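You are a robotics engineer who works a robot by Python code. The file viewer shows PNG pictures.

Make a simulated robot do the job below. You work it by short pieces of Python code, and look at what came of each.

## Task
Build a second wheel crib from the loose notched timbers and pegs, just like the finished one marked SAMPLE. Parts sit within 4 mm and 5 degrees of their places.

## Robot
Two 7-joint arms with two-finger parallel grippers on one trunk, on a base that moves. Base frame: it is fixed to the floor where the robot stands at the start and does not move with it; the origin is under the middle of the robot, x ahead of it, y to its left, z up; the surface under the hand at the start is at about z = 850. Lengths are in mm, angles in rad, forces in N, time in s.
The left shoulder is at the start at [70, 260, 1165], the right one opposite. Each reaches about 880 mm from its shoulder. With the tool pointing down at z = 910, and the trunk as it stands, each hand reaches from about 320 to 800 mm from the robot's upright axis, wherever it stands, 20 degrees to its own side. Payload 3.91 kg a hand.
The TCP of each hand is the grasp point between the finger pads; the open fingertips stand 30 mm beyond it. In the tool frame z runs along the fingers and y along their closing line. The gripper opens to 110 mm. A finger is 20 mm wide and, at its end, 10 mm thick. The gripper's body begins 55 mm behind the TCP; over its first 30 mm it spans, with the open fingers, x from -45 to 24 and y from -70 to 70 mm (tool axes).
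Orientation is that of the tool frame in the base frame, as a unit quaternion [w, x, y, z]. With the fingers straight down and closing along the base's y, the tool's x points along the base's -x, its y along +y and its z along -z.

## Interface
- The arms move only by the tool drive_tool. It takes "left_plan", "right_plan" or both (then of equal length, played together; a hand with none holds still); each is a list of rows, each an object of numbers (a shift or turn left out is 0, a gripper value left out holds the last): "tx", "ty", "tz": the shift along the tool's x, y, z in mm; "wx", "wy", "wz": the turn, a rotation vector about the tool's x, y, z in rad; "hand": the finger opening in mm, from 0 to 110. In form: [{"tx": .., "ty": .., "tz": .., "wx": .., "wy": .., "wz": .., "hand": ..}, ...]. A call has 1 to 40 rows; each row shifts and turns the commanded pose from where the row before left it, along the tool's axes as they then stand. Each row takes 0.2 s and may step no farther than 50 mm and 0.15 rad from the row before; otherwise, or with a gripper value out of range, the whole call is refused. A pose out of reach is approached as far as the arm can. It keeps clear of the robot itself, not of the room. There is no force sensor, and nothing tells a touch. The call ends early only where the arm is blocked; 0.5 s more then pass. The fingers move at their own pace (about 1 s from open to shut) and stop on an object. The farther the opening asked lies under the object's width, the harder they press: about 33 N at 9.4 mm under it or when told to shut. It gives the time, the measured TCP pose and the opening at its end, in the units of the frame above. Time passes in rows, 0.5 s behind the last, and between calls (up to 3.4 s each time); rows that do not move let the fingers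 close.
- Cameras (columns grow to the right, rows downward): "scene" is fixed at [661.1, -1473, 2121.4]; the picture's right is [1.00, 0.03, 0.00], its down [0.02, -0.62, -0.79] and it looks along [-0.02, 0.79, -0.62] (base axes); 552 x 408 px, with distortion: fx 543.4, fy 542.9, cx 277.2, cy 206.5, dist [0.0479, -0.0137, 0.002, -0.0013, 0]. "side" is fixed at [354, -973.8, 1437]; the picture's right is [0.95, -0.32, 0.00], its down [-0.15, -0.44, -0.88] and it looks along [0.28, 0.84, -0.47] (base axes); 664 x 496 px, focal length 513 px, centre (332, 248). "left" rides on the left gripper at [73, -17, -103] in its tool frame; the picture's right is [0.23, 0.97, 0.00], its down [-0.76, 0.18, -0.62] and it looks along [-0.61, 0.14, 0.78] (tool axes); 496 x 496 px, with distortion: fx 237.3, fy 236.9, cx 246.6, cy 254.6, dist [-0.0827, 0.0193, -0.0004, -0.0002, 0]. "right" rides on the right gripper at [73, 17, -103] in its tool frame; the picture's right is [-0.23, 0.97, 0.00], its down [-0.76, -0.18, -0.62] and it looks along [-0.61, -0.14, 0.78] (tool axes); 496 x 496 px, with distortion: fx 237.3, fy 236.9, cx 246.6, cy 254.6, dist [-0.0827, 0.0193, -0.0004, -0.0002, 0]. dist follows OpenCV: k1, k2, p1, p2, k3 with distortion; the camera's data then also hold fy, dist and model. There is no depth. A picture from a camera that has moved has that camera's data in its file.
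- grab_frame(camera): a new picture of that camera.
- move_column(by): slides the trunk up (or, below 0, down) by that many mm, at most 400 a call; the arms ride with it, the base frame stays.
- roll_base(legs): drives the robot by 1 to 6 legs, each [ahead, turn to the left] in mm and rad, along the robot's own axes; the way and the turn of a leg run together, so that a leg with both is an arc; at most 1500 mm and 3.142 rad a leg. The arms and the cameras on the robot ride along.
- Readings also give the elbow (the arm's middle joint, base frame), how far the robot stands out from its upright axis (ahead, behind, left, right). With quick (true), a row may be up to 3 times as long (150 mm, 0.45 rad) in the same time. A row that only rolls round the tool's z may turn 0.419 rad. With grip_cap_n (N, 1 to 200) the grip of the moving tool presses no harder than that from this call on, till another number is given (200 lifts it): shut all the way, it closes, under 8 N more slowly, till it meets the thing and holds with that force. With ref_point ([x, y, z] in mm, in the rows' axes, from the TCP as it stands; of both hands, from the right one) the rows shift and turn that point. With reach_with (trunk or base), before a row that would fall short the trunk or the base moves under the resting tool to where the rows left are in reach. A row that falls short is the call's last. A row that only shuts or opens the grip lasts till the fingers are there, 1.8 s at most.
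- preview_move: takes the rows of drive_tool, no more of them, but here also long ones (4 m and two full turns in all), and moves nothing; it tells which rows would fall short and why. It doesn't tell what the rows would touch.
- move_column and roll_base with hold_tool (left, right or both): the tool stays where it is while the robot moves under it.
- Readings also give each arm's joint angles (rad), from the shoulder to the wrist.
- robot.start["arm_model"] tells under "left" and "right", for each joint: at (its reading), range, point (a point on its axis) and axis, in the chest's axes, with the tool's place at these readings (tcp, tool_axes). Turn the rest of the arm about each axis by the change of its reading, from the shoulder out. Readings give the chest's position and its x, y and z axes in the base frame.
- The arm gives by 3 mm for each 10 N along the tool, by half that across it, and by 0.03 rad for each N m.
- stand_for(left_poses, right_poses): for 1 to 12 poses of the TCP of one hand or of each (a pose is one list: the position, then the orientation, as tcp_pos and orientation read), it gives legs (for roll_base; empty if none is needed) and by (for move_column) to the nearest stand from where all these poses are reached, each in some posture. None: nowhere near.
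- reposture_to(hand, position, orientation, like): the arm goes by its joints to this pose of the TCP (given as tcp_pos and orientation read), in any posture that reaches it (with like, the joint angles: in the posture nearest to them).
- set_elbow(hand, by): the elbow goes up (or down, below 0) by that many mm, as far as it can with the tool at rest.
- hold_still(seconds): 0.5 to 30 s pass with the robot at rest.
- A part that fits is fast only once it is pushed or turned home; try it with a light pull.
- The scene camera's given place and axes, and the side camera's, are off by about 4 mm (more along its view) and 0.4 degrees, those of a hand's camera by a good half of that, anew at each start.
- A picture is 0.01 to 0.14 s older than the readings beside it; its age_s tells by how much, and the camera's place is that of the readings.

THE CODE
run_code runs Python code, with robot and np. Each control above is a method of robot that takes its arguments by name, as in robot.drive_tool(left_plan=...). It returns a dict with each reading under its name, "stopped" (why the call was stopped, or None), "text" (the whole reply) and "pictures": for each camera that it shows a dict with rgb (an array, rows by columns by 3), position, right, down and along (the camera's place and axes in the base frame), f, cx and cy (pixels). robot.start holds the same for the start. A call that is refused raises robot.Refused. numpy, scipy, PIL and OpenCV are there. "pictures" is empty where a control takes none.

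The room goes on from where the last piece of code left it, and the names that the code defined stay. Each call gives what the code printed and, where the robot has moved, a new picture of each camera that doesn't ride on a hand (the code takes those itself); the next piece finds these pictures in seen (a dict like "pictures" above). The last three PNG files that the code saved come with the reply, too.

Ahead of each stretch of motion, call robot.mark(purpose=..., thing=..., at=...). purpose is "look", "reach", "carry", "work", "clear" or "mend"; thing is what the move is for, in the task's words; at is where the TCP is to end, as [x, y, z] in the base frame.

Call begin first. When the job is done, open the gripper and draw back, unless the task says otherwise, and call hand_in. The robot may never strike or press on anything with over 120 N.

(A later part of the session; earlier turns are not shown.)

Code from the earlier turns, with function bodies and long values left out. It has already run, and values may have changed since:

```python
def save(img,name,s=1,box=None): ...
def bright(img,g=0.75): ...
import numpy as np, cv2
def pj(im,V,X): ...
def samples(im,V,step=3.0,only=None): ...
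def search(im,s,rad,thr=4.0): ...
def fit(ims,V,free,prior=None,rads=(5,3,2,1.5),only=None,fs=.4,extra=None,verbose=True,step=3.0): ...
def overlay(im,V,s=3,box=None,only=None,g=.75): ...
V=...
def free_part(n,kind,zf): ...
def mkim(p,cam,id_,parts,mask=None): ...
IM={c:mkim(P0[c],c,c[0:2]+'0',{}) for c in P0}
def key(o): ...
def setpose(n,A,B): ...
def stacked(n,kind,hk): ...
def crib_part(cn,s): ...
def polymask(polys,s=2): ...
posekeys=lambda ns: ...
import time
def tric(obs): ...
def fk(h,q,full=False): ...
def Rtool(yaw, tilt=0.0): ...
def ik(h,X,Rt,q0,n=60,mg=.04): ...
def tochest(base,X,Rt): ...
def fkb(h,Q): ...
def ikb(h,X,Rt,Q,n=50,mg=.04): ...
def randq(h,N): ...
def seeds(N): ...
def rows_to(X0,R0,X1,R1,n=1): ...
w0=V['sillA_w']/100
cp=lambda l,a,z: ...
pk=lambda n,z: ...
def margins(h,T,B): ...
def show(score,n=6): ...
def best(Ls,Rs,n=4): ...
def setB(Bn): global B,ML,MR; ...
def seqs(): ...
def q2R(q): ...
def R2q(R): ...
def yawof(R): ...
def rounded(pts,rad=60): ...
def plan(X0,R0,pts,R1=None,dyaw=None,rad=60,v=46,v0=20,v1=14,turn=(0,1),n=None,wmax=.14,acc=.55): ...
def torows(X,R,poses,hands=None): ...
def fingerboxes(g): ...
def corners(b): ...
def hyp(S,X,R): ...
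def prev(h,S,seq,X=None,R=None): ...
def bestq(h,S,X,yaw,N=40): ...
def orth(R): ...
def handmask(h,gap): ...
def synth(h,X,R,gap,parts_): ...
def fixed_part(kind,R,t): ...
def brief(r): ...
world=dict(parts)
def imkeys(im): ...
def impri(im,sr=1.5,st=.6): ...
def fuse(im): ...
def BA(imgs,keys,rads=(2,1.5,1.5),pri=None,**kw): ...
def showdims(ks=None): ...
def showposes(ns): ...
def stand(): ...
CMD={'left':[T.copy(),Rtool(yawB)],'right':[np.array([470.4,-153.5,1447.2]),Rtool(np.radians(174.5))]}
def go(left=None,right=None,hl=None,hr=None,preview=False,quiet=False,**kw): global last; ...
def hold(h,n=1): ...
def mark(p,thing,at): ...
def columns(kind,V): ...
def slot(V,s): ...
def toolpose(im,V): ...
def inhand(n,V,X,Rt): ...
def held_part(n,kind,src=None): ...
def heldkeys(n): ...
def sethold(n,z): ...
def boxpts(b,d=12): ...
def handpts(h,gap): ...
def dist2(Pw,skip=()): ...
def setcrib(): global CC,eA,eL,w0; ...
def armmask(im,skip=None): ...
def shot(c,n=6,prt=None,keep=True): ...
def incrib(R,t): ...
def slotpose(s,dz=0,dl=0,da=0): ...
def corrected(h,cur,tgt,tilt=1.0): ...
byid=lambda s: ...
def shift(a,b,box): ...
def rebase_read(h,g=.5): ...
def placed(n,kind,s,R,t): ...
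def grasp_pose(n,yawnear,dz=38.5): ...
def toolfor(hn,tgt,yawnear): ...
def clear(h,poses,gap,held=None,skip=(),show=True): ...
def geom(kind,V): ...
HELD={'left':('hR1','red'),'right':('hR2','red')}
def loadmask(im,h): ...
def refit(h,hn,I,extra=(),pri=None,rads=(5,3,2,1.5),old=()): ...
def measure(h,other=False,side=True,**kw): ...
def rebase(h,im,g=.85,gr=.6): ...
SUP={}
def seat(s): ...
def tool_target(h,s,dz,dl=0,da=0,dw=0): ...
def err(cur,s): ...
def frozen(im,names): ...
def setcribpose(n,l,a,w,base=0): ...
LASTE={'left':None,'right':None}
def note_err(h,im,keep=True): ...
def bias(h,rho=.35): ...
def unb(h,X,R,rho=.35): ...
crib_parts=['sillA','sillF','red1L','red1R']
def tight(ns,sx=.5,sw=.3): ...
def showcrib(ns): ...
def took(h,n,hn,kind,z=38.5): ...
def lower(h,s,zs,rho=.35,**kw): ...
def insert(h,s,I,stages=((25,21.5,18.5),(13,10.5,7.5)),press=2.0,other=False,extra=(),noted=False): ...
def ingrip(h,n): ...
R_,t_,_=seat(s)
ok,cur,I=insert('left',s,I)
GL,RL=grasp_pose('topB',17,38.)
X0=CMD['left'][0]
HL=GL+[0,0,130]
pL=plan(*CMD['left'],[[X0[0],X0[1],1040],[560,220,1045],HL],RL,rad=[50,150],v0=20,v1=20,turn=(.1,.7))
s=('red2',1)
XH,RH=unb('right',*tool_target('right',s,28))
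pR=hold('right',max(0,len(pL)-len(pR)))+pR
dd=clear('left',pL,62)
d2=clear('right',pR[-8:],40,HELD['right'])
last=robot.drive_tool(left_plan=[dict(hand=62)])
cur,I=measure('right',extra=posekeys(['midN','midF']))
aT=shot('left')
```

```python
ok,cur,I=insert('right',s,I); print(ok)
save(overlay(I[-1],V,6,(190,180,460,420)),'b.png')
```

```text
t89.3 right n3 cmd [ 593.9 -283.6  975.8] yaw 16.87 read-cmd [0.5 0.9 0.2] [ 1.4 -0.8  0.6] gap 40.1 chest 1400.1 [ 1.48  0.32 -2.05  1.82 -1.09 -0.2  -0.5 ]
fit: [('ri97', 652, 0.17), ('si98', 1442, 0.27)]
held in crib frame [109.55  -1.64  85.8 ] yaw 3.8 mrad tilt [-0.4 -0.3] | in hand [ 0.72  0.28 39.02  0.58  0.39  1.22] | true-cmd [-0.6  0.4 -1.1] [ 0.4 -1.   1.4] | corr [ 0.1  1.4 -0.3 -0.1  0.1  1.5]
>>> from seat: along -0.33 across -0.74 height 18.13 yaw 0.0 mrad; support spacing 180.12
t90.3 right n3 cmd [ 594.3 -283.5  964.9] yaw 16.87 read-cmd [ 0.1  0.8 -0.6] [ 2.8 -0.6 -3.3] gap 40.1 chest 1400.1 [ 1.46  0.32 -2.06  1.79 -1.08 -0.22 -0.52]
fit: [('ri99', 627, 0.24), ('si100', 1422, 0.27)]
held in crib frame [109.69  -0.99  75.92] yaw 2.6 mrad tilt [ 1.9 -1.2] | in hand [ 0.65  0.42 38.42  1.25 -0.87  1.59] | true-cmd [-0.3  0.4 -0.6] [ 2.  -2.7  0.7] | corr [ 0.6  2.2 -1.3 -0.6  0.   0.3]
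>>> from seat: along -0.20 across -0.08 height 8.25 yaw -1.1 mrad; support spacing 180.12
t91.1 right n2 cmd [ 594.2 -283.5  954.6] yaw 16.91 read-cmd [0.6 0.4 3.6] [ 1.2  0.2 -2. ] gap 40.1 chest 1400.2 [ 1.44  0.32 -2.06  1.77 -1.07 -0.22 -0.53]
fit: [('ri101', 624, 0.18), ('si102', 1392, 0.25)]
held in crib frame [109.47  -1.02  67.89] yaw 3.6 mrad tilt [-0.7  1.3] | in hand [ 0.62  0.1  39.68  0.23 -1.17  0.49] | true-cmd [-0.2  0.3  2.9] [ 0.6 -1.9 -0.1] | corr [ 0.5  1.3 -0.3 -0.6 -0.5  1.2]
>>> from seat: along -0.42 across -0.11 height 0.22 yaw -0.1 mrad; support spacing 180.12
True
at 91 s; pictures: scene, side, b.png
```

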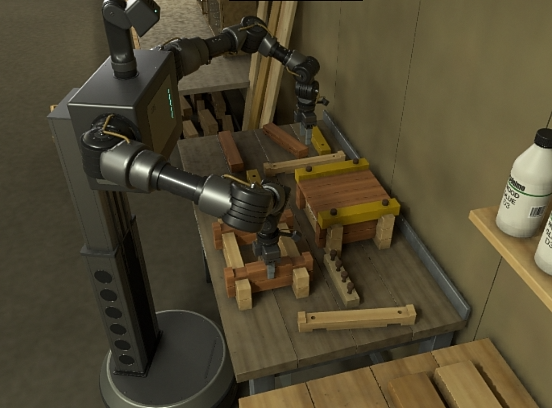

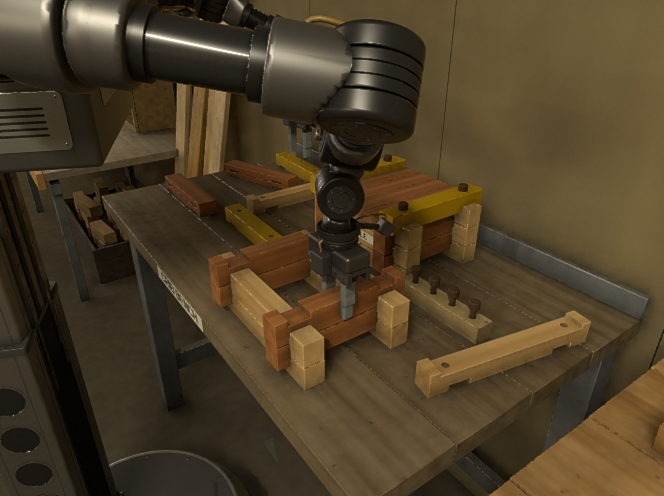

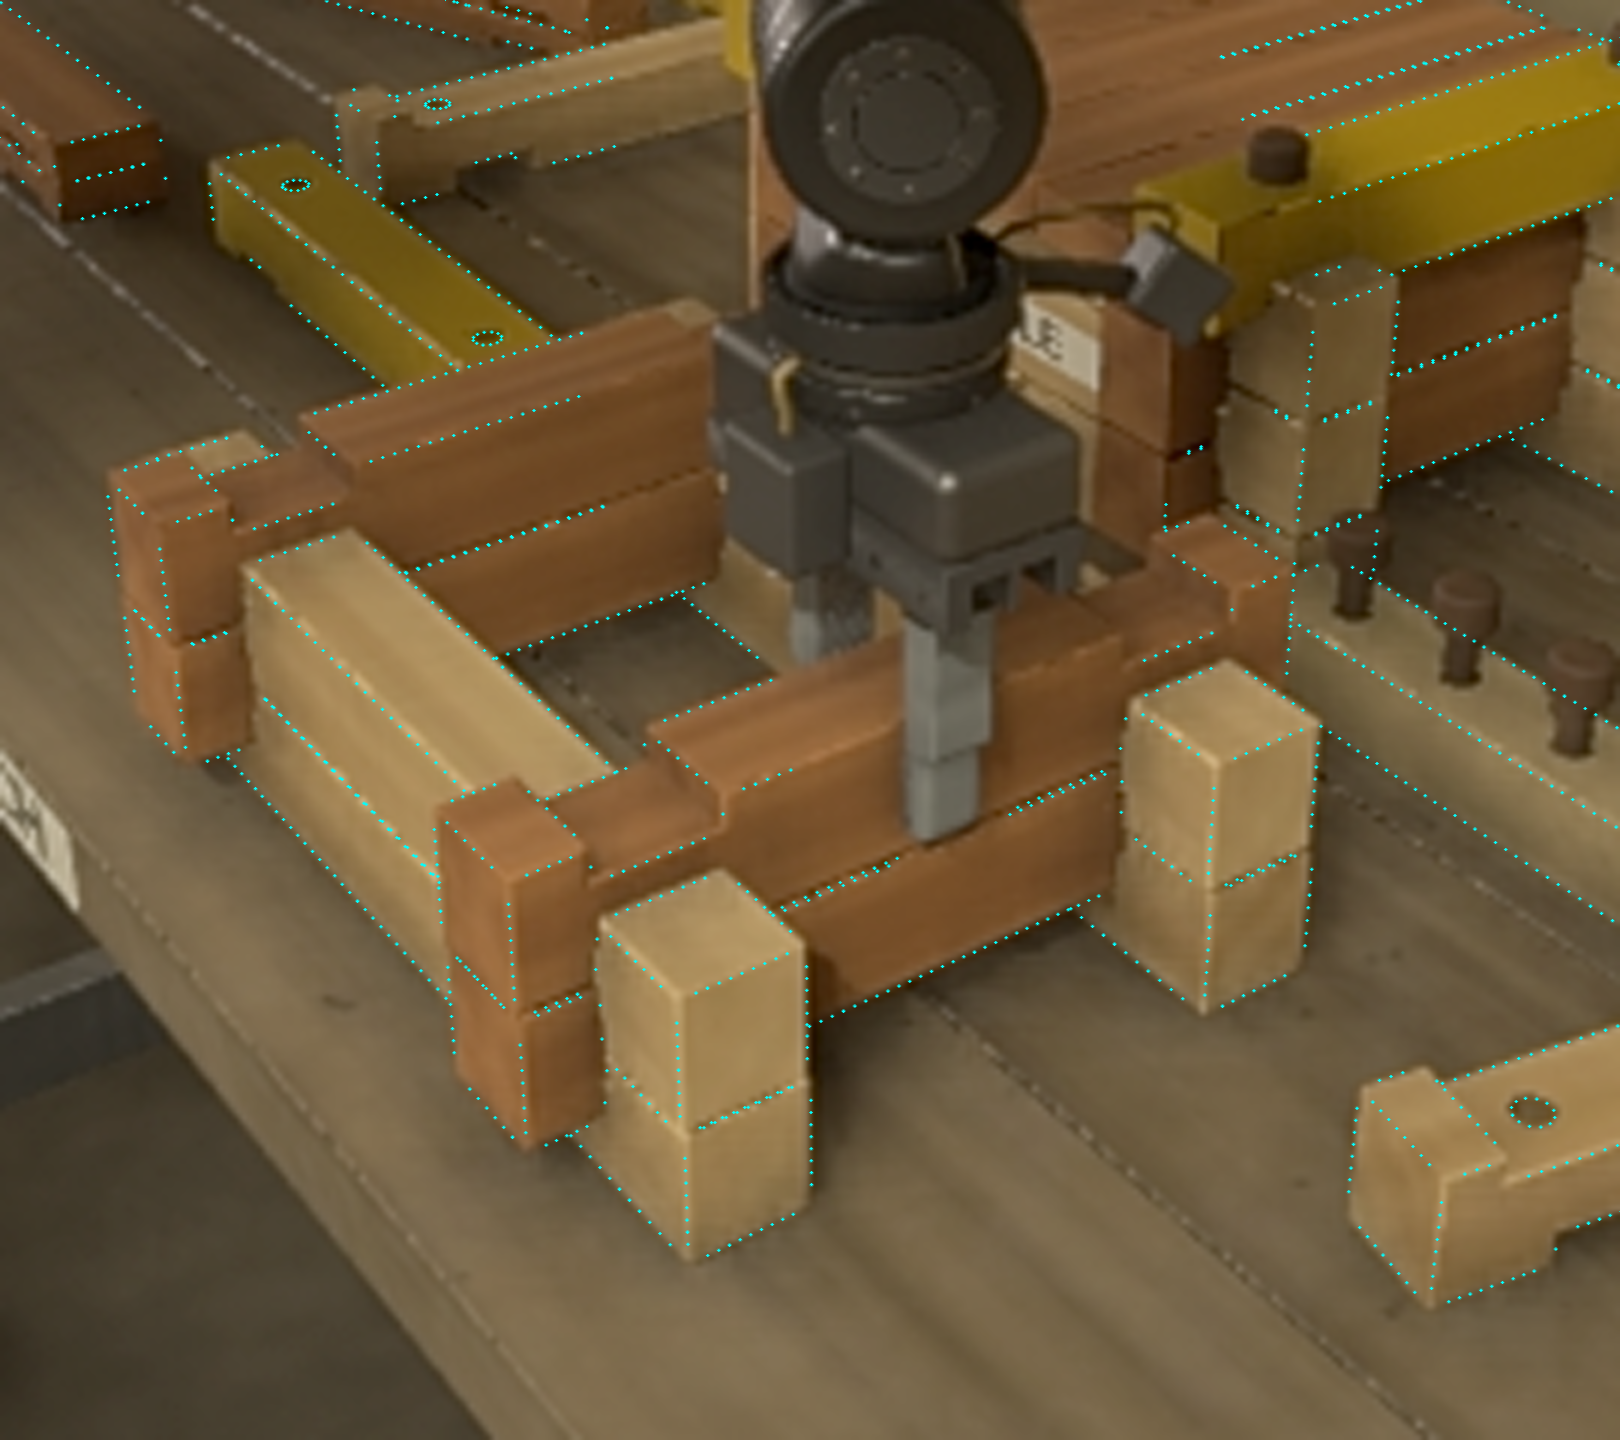

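```python
placed('red2R','red',s,*cur); HELD['right']=None; LASTE['right']=None; crib_parts.append('red2R')
static=['plA1','plA2','plB1','plB2','capA','capB','topA','topB','blk']
def only(im,keep):
    j=dict(im); j['parts']={n:(p if (n in keep or n[0]=='S') else fixed_part(p['kind'],*p['pose'](V,im))) for n,p in im['parts'].items()}; return j
names=['sc0','si0','le0','ri0','le1','ri2','le3','le6','ri7','le30','ri31','le52','le53','le65','ri84','le86',aT['id']]
imgs=[only(byid(k),static) for k in names]
V['rh']=6.5; V['zp']=-1.; V['zc']=-1.; V['pp']=52.4
d3=['h','r','Dr','Lc','Wc','Hc','Dc','Lp','Wp','Hp','rh','Dp','NWp','NWc','dHt','pp','zc','zp']
t=time.time(); sd=BA(imgs,posekeys(static+['smp'])+d3,rads=(2.5,2,1.5)); print(time.time()-t); showdims(d3); showposes(static+['smp'])
def crop(im,X,r=30,s=8,ov=True):
    u,v=np.round(pj(im,V,X)[0]).astype(int); H_,W_=im['rgb'].shape[:2]; u=int(np.clip(u,r,W_-r)); v=int(np.clip(v,r,H_-r)); box=(u-r,v-r,u+r,v+r)
    return overlay(im,V,s,box) if ov else cv2.resize(bright(im['rgb'])[box[1]:box[3],box[0]:box[2]],None,fx=s,fy=s,interpolation=cv2.INTER_CUBIC)
def ppt(n,p): R,t=world[n]['pose'](V,None); return R@np.array(p,float)+t
hA=min([ppt('topA',[i*V['h'],0,35.5]) for i in(-1,1)],key=lambda p:p[0]); hc=[ppt('capA',[i*V['b'],0,38]) for i in(-1,1)]; hc.sort(key=lambda p:p[1])
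save(np.vstack([np.hstack([crop(byid('ri84'),hA,ov=o),crop(byid('ri31'),hA,ov=o),crop(byid('le52'),hc[1],ov=o),crop(byid('le86'),hc[0],ov=o)]) for o in(True,False)]),'a.png')
p=dict(world); p['t']=fixed_part('top',*slotpose(('top',-1),20))
save(np.hstack([synth('right',cp(*q),Rtool(w0+np.pi/2-.1),62,p) for q in((215,10,1130),(260,30,1130),(215,-60,1130))]),'b.png')
```

```text
fit: [('sc0', 1220, 0.16), ('si0', 2034, 0.23), ('le0', 1472, 0.25), ('ri0', 870, 0.27), ('le1', 1691, 0.22), ('ri2', 1165, 0.23), ('le3', 925, 0.24), ('le6', 708, 0.2), ('ri7', 831, 0.17), ('le30', 1127, 0.2), ('ri31', 443, 0.15), ('le52', 580, 0.14), ('le53', 1029, 0.19), ('le65', 508, 0.14), ('ri84', 741, 0.2), ('le86', 744, 0.2), ('le96', 1115, 0.29)]
24.434866428375244
h 127.3(0.1) r 149.6(0.1) Dr 8.8(0.1) Lc 270.3(0.2) Wc 44.2(0.1) Hc 38.0(0.1) Dc 5.4(0.3) Lp 269.8(0.2) Wp 51.7(0.1) Hp 19.0(0.1) rh 6.0(0.1) Dp 4.4(0.4) NWp 47.6(4.7) NWc 42.1(1.4) dHt -0.6(0.2) pp 52.7(0.2) zc -1.6(0.2) zp -1.1(0.3)
plA1 399.8 495.8 -73.03 | plA2 399.3 496.3 -72.76 | plB1 626.4 588.3 -53.07 | plB2 627.7 588.3 -53.04 | capA 536.5 196.0 -74.46 | capB 768.7 608.4 -75.08 | topA 854.5 -410.8 6.16 | topB 713.2 399.6 17.29 | blk 820.1 -249.6 -73.05 | smp 845.2 49.3 -72.56 |
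at 91 s; pictures: a.png, b.png
```

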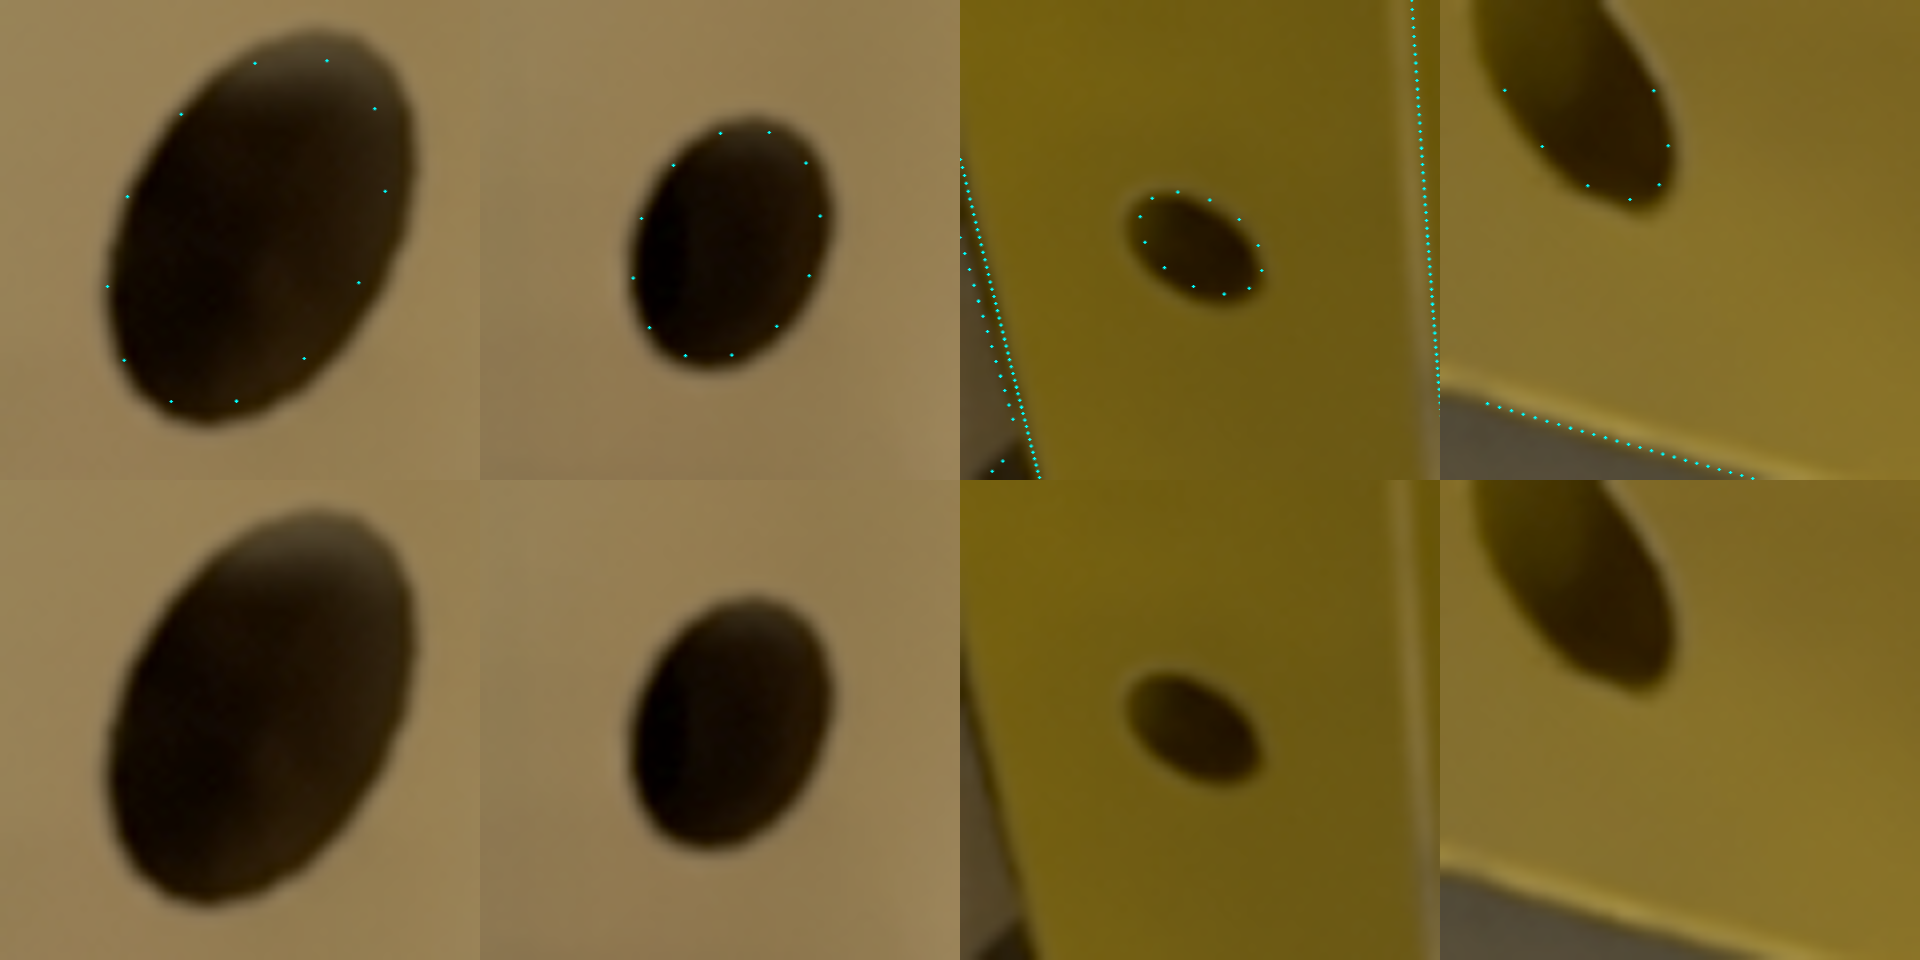

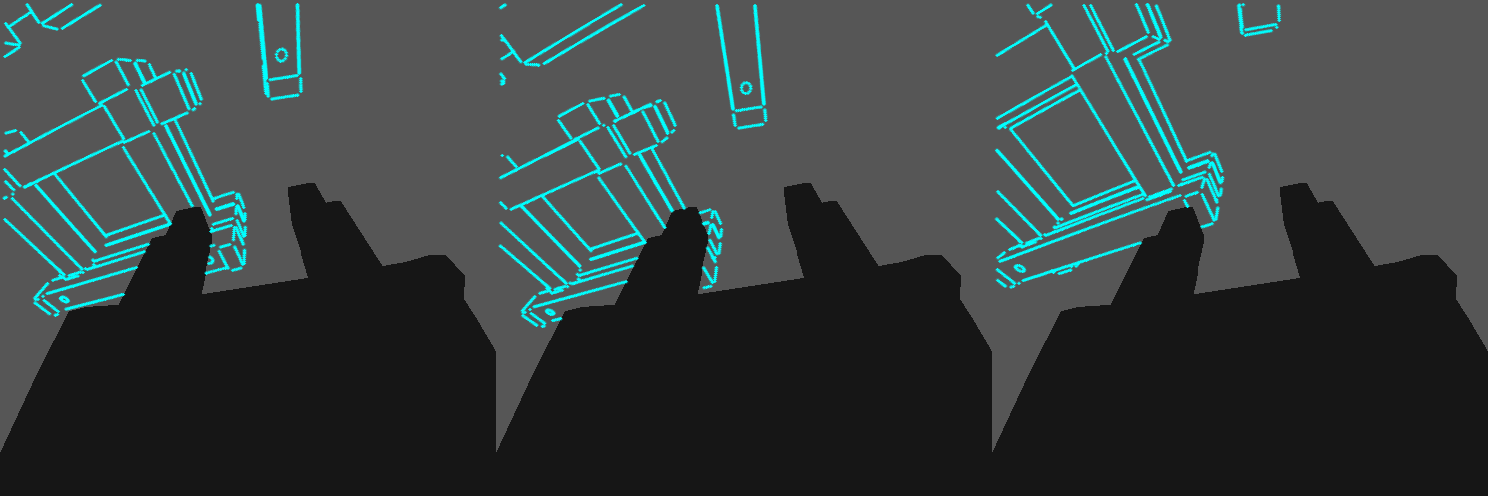

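```python
V['rh']=6.75
c=shot('side',n=16)
save(np.hstack([overlay(byid('le53'),V,6,(0,160,130,340)),cv2.resize(bright(byid('le53')['rgb'])[160:340,0:130],None,fx=6,fy=6,interpolation=cv2.INTER_CUBIC)]),'a.png')
save(np.hstack([overlay(aT,V,6,(355,220,496,400)),cv2.resize(bright(aT['rgb'])[220:400,355:496],None,fx=6,fy=6,interpolation=cv2.INTER_CUBIC)]),'b.png')
save(np.vstack([overlay(IM['side'],V,10,(300,165,490,250)),cv2.resize(bright(IM['side']['rgb'],.6)[165:250,300:490],None,fx=10,fy=10,interpolation=cv2.INTER_LANCZOS4)]),'c.png')
```

```text
at 91 s; pictures: a.png, b.png, c.png
```

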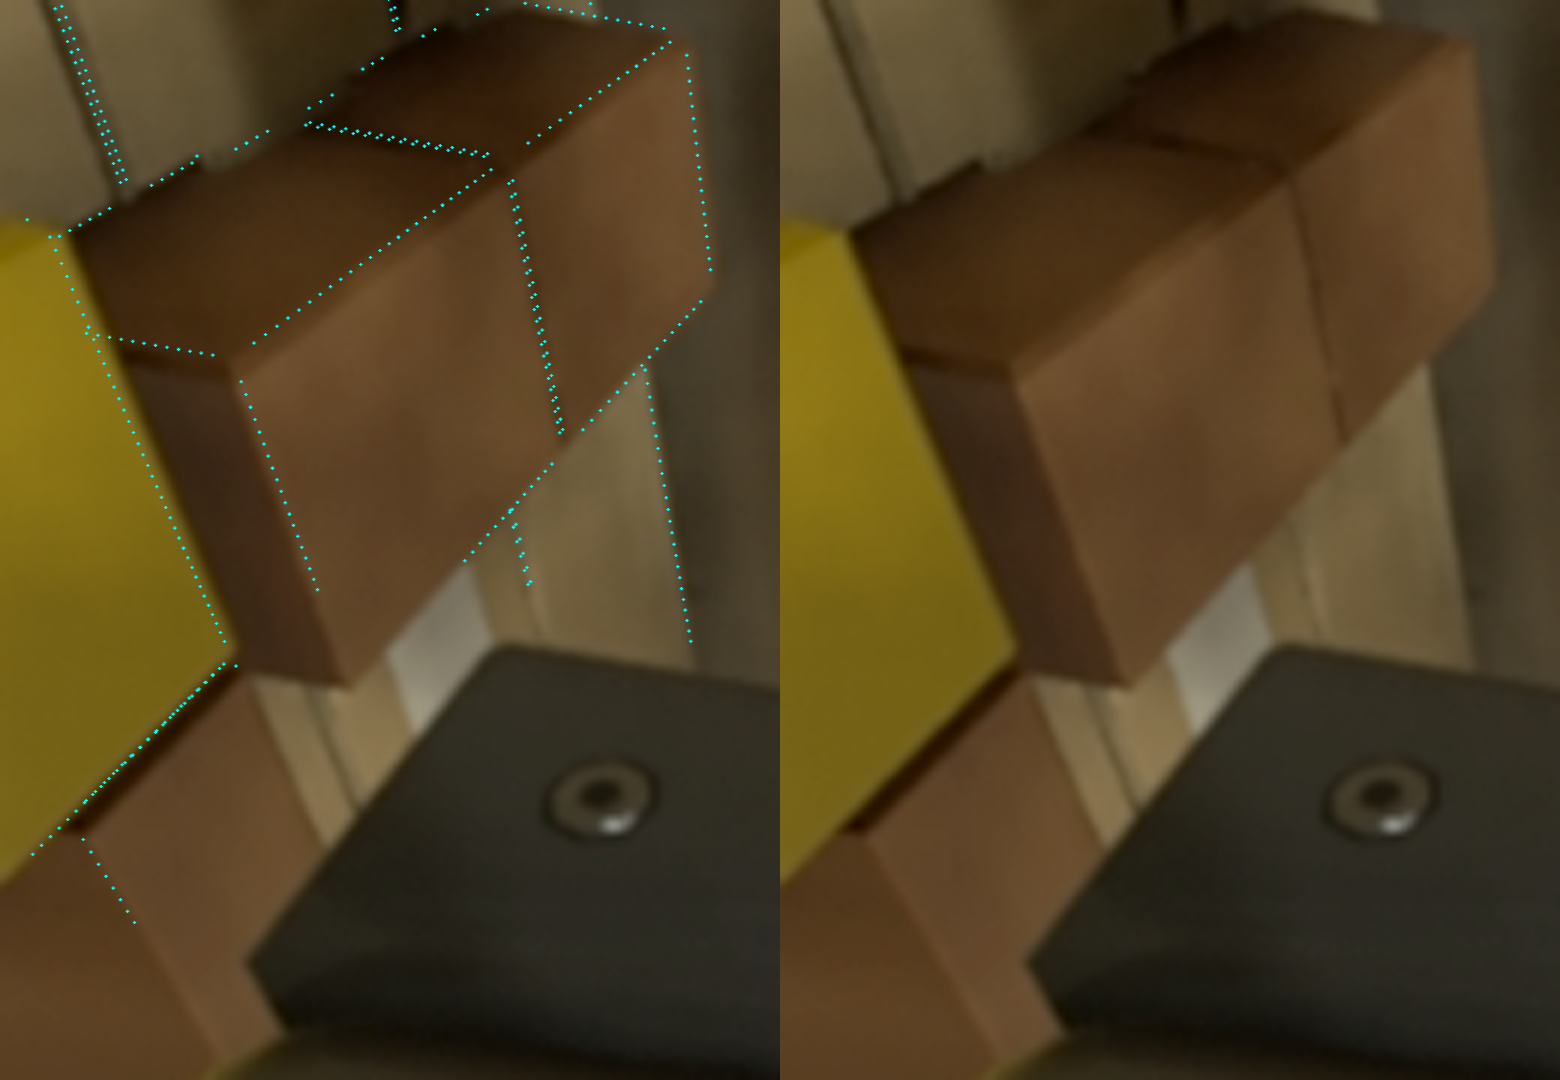

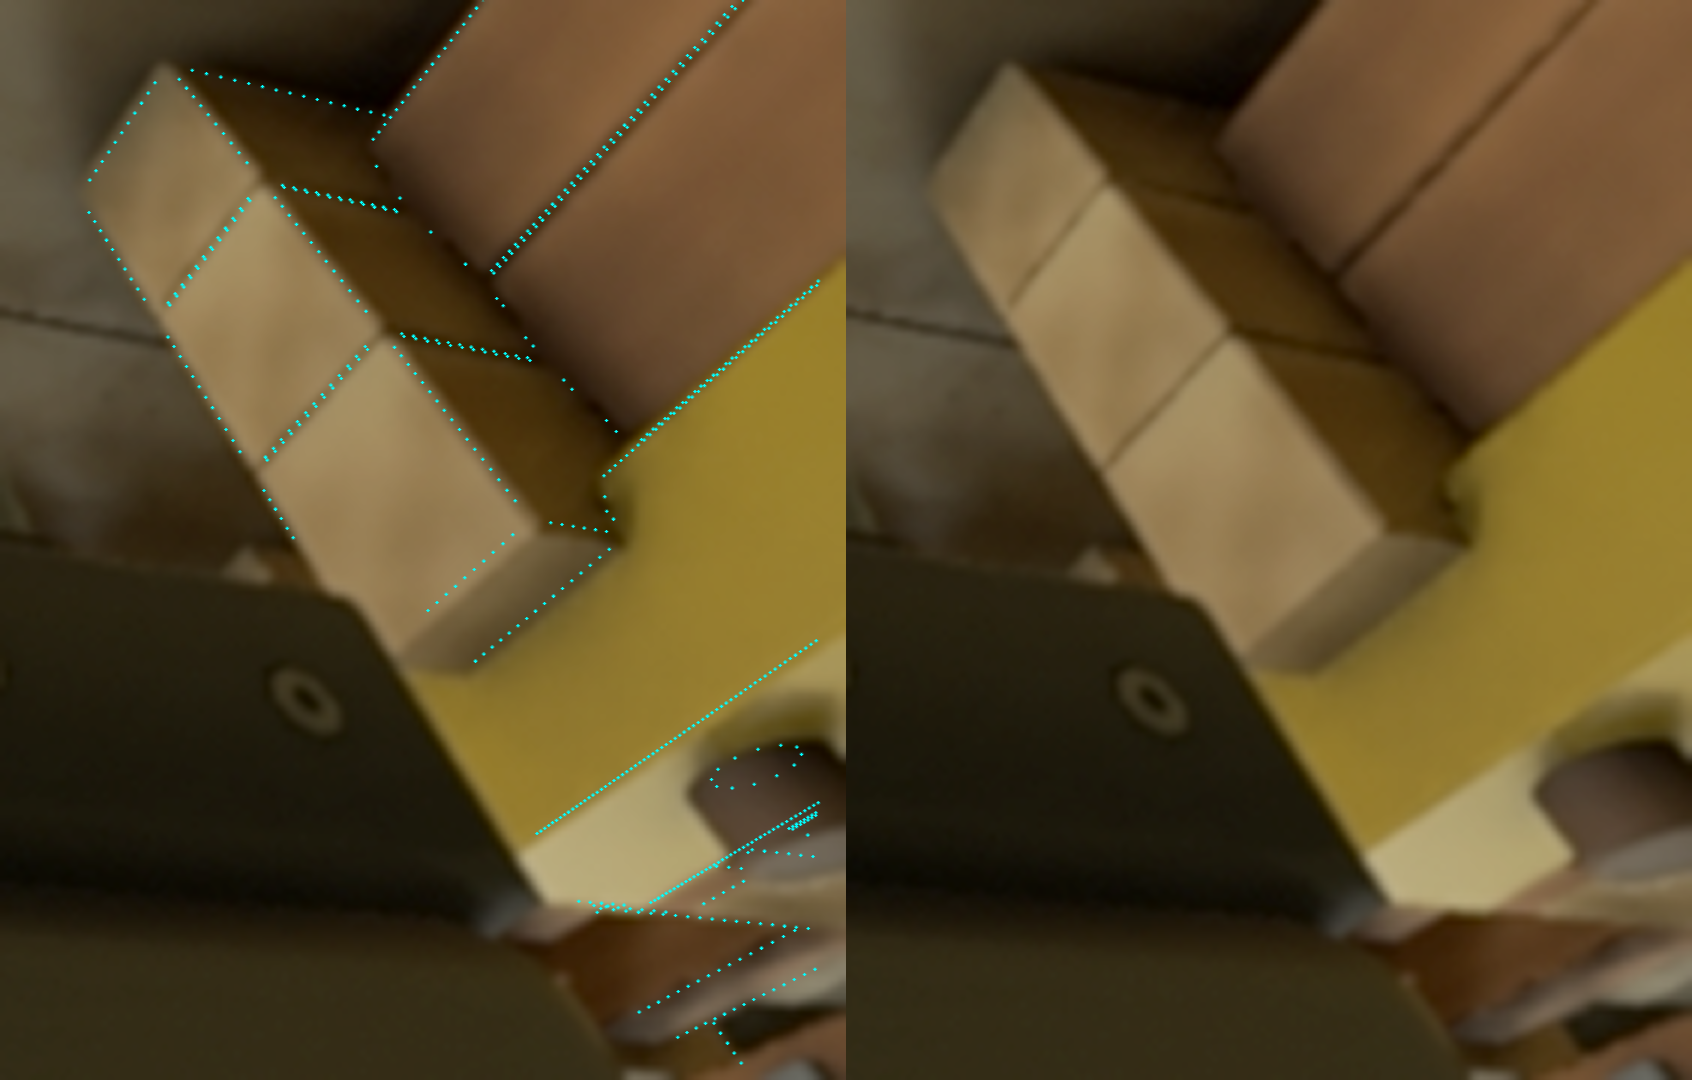

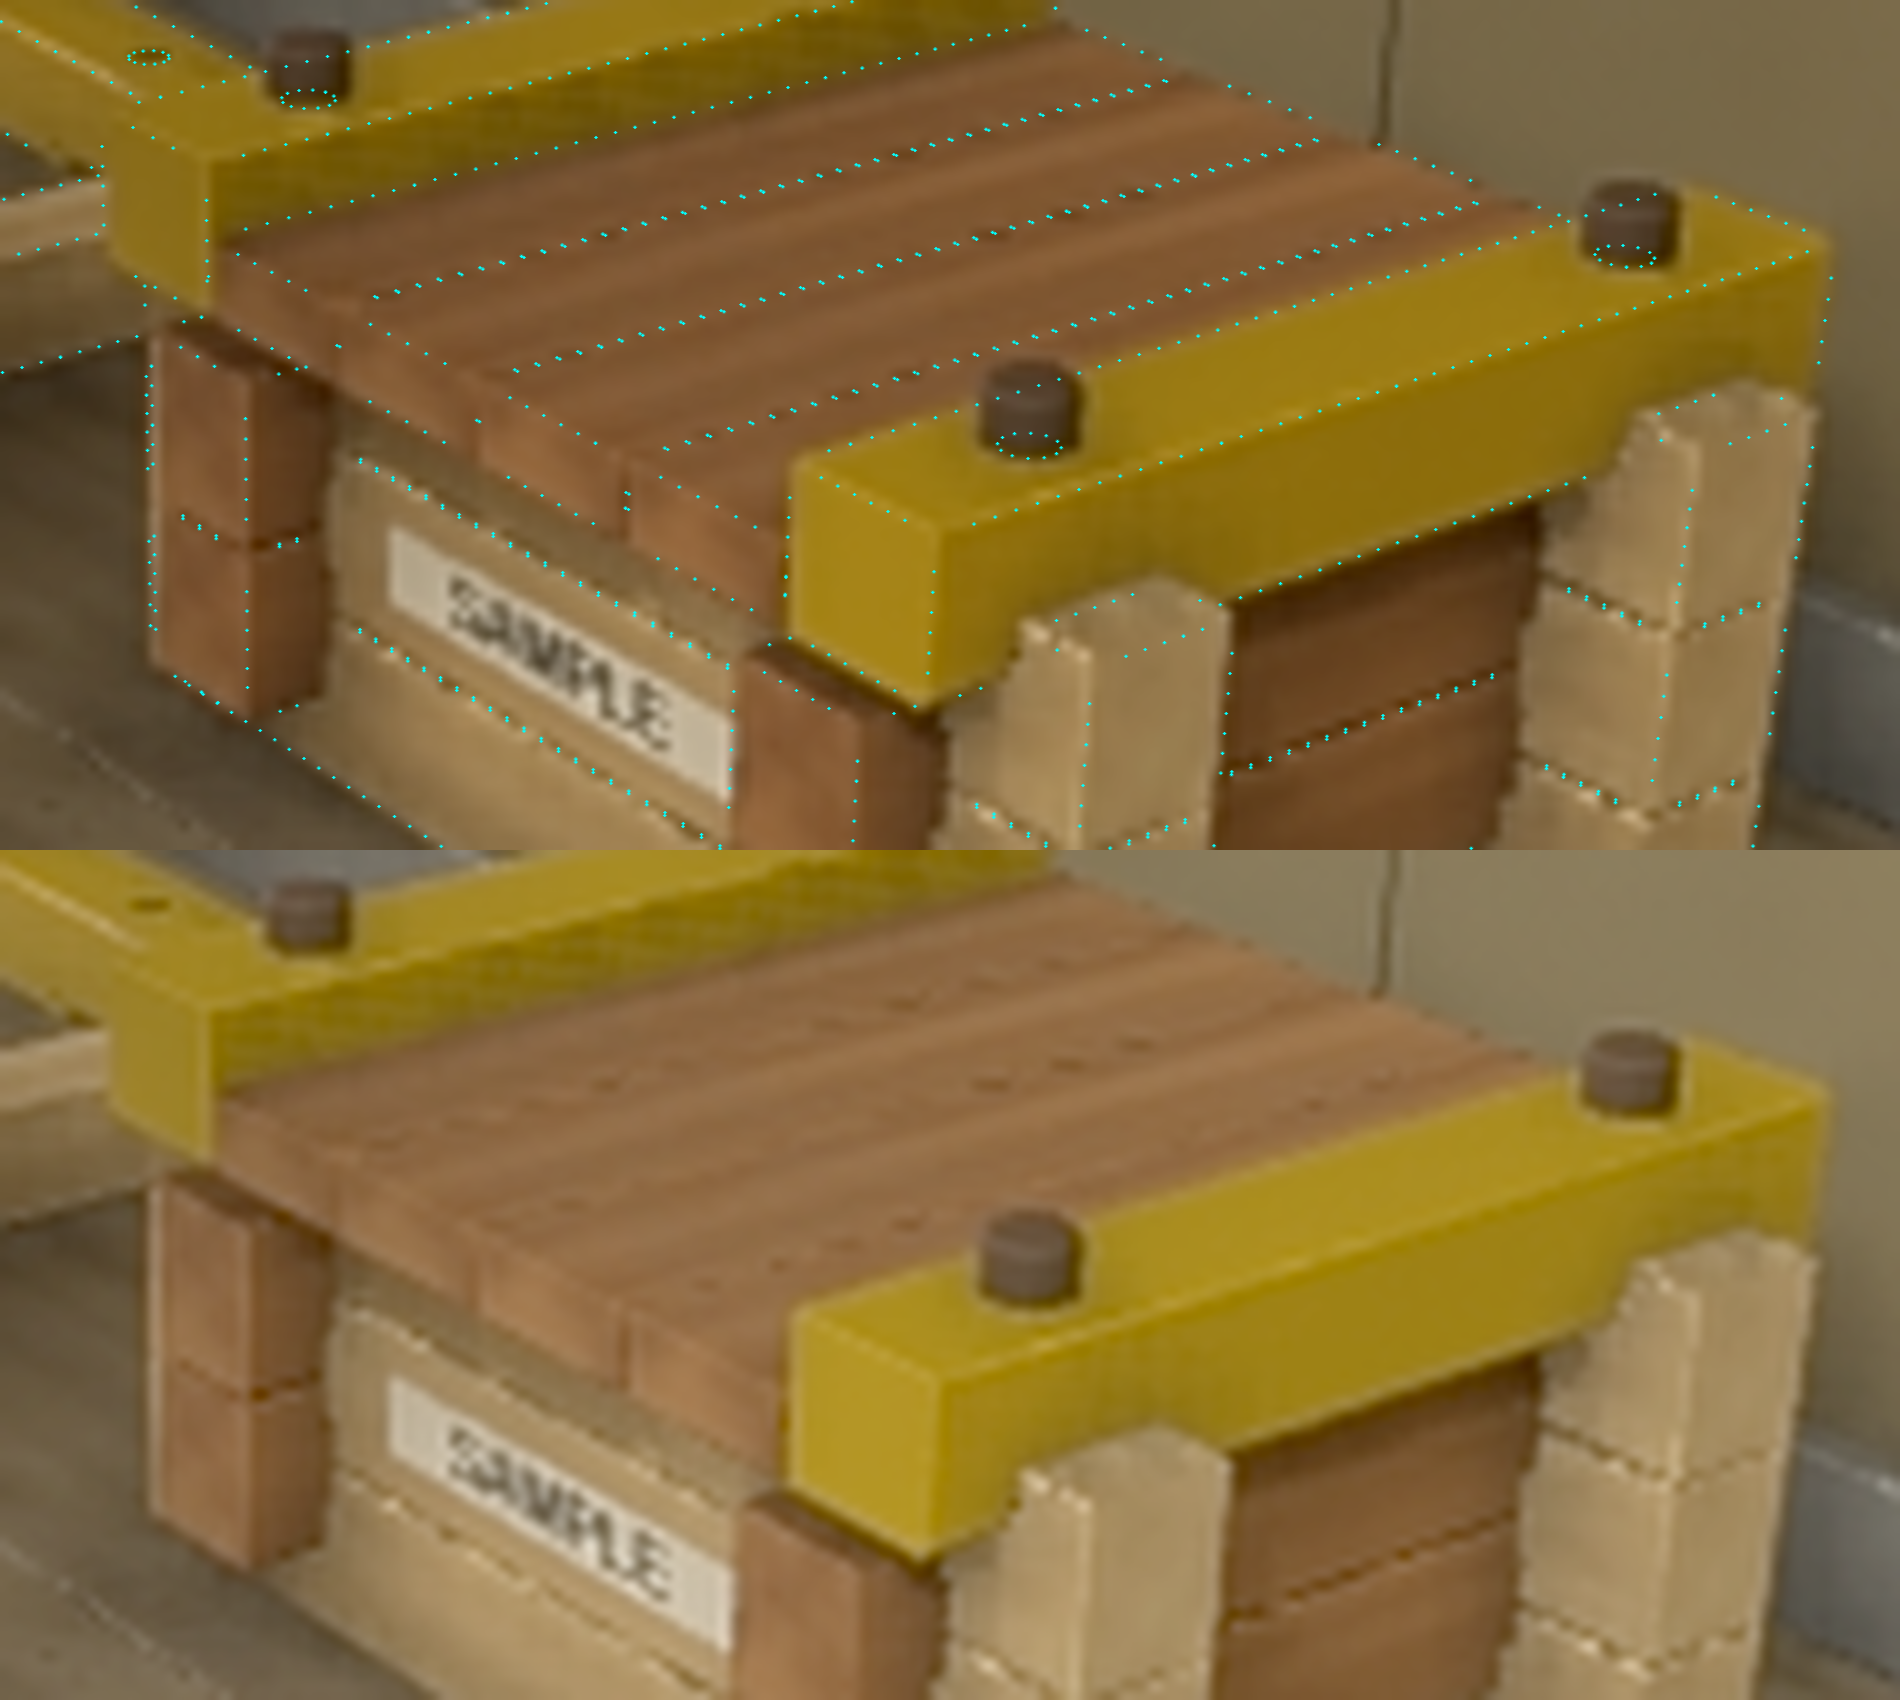

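```python
BA([aT],posekeys(['topB']),pri=tight(['topB'],1.,.5),rads=(2,1.5)); e=note_err('left',aT,False); print(e)
GL,RL=grasp_pose('topB',17,38.); GLc=GL-np.array([.8,1.5,-.3])
pL=plan(*CMD['left'],[GLc+[0,0,60],GLc],RL,turn=(0,.5),v=35,v1=10)
X0=CMD['right'][0]; HR=cp(215,5,1130)
pR=plan(*CMD['right'],[[X0[0],X0[1],1050],HR],Rtool(w0+np.pi/2-.1),rad=50,v0=20)
mark('clear','right cross timber, fourth course',HR)
last=robot.drive_tool(right_plan=[dict(hand=62)])
mark('reach','near top timber',GL)
go(left=pL,right=pR)
a,oL=ingrip('left','topB'); b=shot('right'); c=shot('side')
sd=BA([b,c],posekeys(crib_parts),pri=tight(crib_parts,.4,.2),rads=(2,1.5,1.5)); showcrib(crib_parts)
last=robot.drive_tool(left_plan=[dict(hand=0)]); print(last['left_finger_gap'])
took('left','topB','hT1','top',38.); V['hT1_x']=oL[0]
SUP['top']=('red2L','red2R'); s=('top',-1)
R_,t_,sp=seat(s); print(sp); XH,RH=unb('left',*toolfor('hT1',(R_,t_+[0,0,29]),-73)); X0=CMD['left'][0]
pL=plan(*CMD['left'],[[X0[0],X0[1],975],[545,290,1020],[510,40,1035],XH+[0,0,30],XH],RH,rad=[50,120,100,26],v0=12,v1=8,turn=(.12,.7))
dd=clear('left',pL,40,HELD['left']); print(go(left=pL,preview=True))
save(overlay(b,V,4,(0,0,350,330)),'a.png')
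```

```text
fit: [('le96', 1086, 0.3)]
[ 1.33  1.21 -1.07 -4.97  0.88 -4.05]
t93.5 left n7 cmd [713.3 398.5 888.2] yaw 17.21 read-cmd [ 1.3  0.2 -0.4] [-5.9 -0.9  2.7] gap 62.1 chest 1401.0 [ 1.29  0.85 -2.13  1.05 -0.79  0.18 -0.83]
t93.5 right n7 cmd [ 630.7 -382.5 1130. ] yaw 10.94 read-cmd [ 1.2  1.9 -0.7] [ 4.6 -5.6  3.4] gap 62.0 chest 1401.0 [ 1.81  0.58 -1.98  1.92 -1.24  0.09 -0.55]
fit: [('le104', 449, 0.15)]
topB in tool [ 1.37 -1.86 36.66] yaw mrad 1.5
fit: [('ri105', 1017, 0.2), ('si106', 1595, 0.26)]
sillA [ -0.02 -89.74] yaw -0.3 | sillF [-0.08 90.34] yaw 1.9 | red1L [-110.61    0.13] yaw 5.4 | red1R [109.9  -0.1] yaw 2.1 | midF [-0.37 89.58] yaw -2.9 | midN [  0.09 -90.45] yaw -3.4 | red2L [-109.84   -0.03] yaw 4.1 | red2R [109.47  -0.96] yaw 3.4 | 
40.0
219.25657930769708
clear left capB:28 capB:29 capA:48 capA:62 capA:72 capA:80 Stop-1:49 Stop-1:3 Stop-1:0 Scap-1:0 Splank-3:30 red2L:36 red2L:31 red2L:33 red2L:35 red2L:36 red2L:36 red2R:36 red2R:37 red2R:32 red2R:17 red2R:7
every row is in reach
at 95 s; pictures: scene, side, a.png
```

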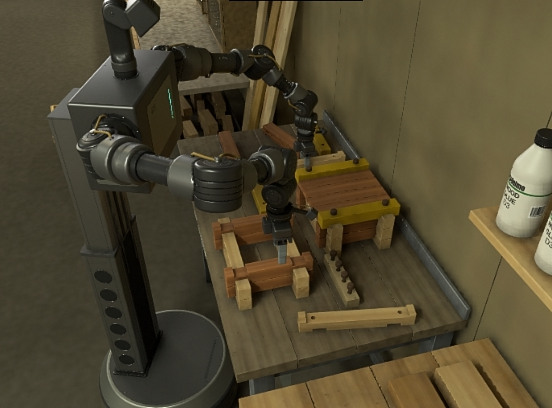

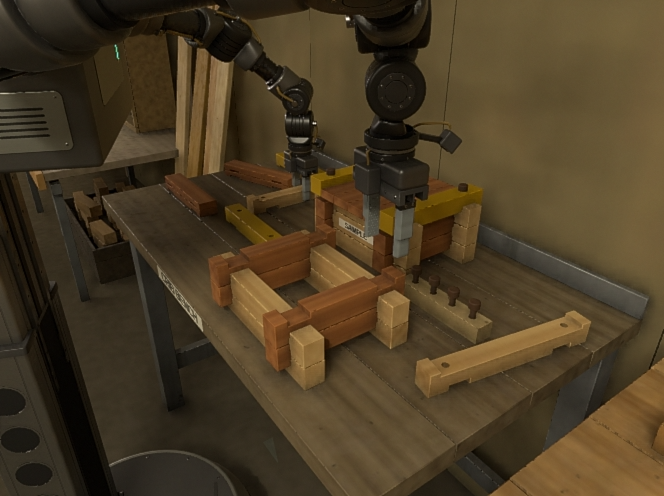

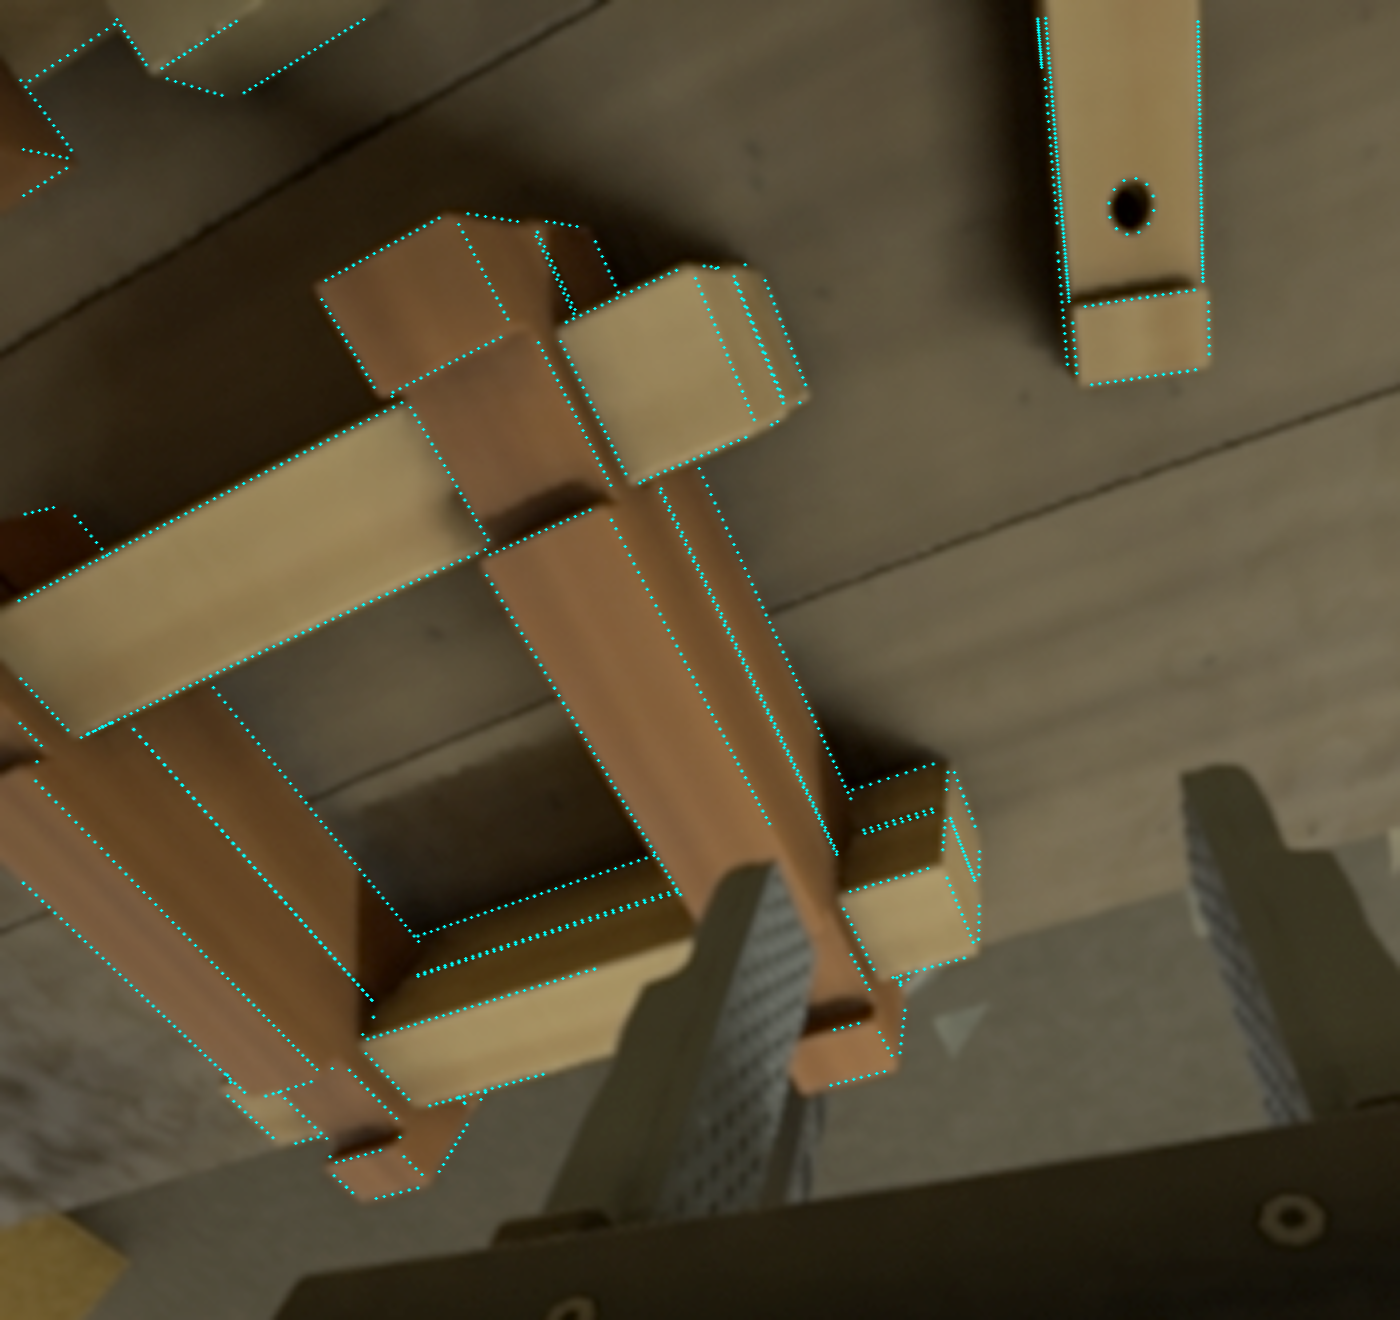

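```python
pL=plan(*CMD['left'],[[X0[0],X0[1],980],[520,390,1025],[500,40,1035],XH+[0,0,30],XH],RH,rad=[50,110,100,26],v0=12,v1=8,turn=(.1,.62))
dd=clear('left',pL,40,HELD['left']); assert min(dd[:-2])>18
mark('carry','near top timber',XH-[0,0,29])
go(left=pL)
cur,I=measure('left',other=True,extra=posekeys(['red2L','red2R'])+['Dr','dHt'],pri={'Dr':(8.8,1.),'dHt':(0,1.),'hT1_x':(1.,2.)}); e=err(cur,s); showcrib(crib_parts[-2:]); print(V['Dr'],V['dHt'])
save(overlay(I[0],V,3,(0,0,496,400)),'a.png'); save(overlay(I[1],V,4,(0,0,350,330)),'b.png'); save(overlay(I[2],V,7,(190,190,420,400)),'c.png')
```

```text
clear left capB:28 capB:29 capA:51 capA:69 plA2:76 plA2:84 plA2:91 Stop-1:89 Stop-1:52 Stop-1:36 Scap-1:23 Scap-1:54 midF:58 red2L:38 red2L:33 red2L:34 red2L:35 red2L:36 red2L:36 red2R:36 red2R:37 red2R:31 red2R:17 red2R:7
t100.0 left n24 cmd [ 477.1 -202.7 1007.2] yaw -73.64 read-cmd [ 2.2  1.9 -1.9] [-0.7  1.4 -1.8] gap 40.0 chest 1400.1 [ 1.48 -0.31 -1.97  1.74 -1.22 -0.15 -0.72]
fit: [('le107', 788, 0.4), ('ri108', 948, 0.23), ('si109', 1392, 0.28)]
held in crib frame [ -1.22 -89.28 118.15] yaw -5.6 mrad tilt [-0.7 -0.3] | in hand [ 0.47  0.12 36.91  0.35 -0.03 -0.11] | true-cmd [ 1.2  0.9 -2.2] [-1.3  1.2 -0.4] | corr [ 0.4  1.2 -0.4  0.1 -0.8  0.1]
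>>> from seat: along -1.87 across 1.13 height 27.93 yaw 1.2 mrad; support spacing 220.18
red2L [-109.8     0.26] yaw 4.0 | red2R [110.28  -1.24] yaw 5.1 | 
8.679420764187913 -0.054794923874120584
at 100 s; pictures: scene, side, a.png, b.png, c.png
```

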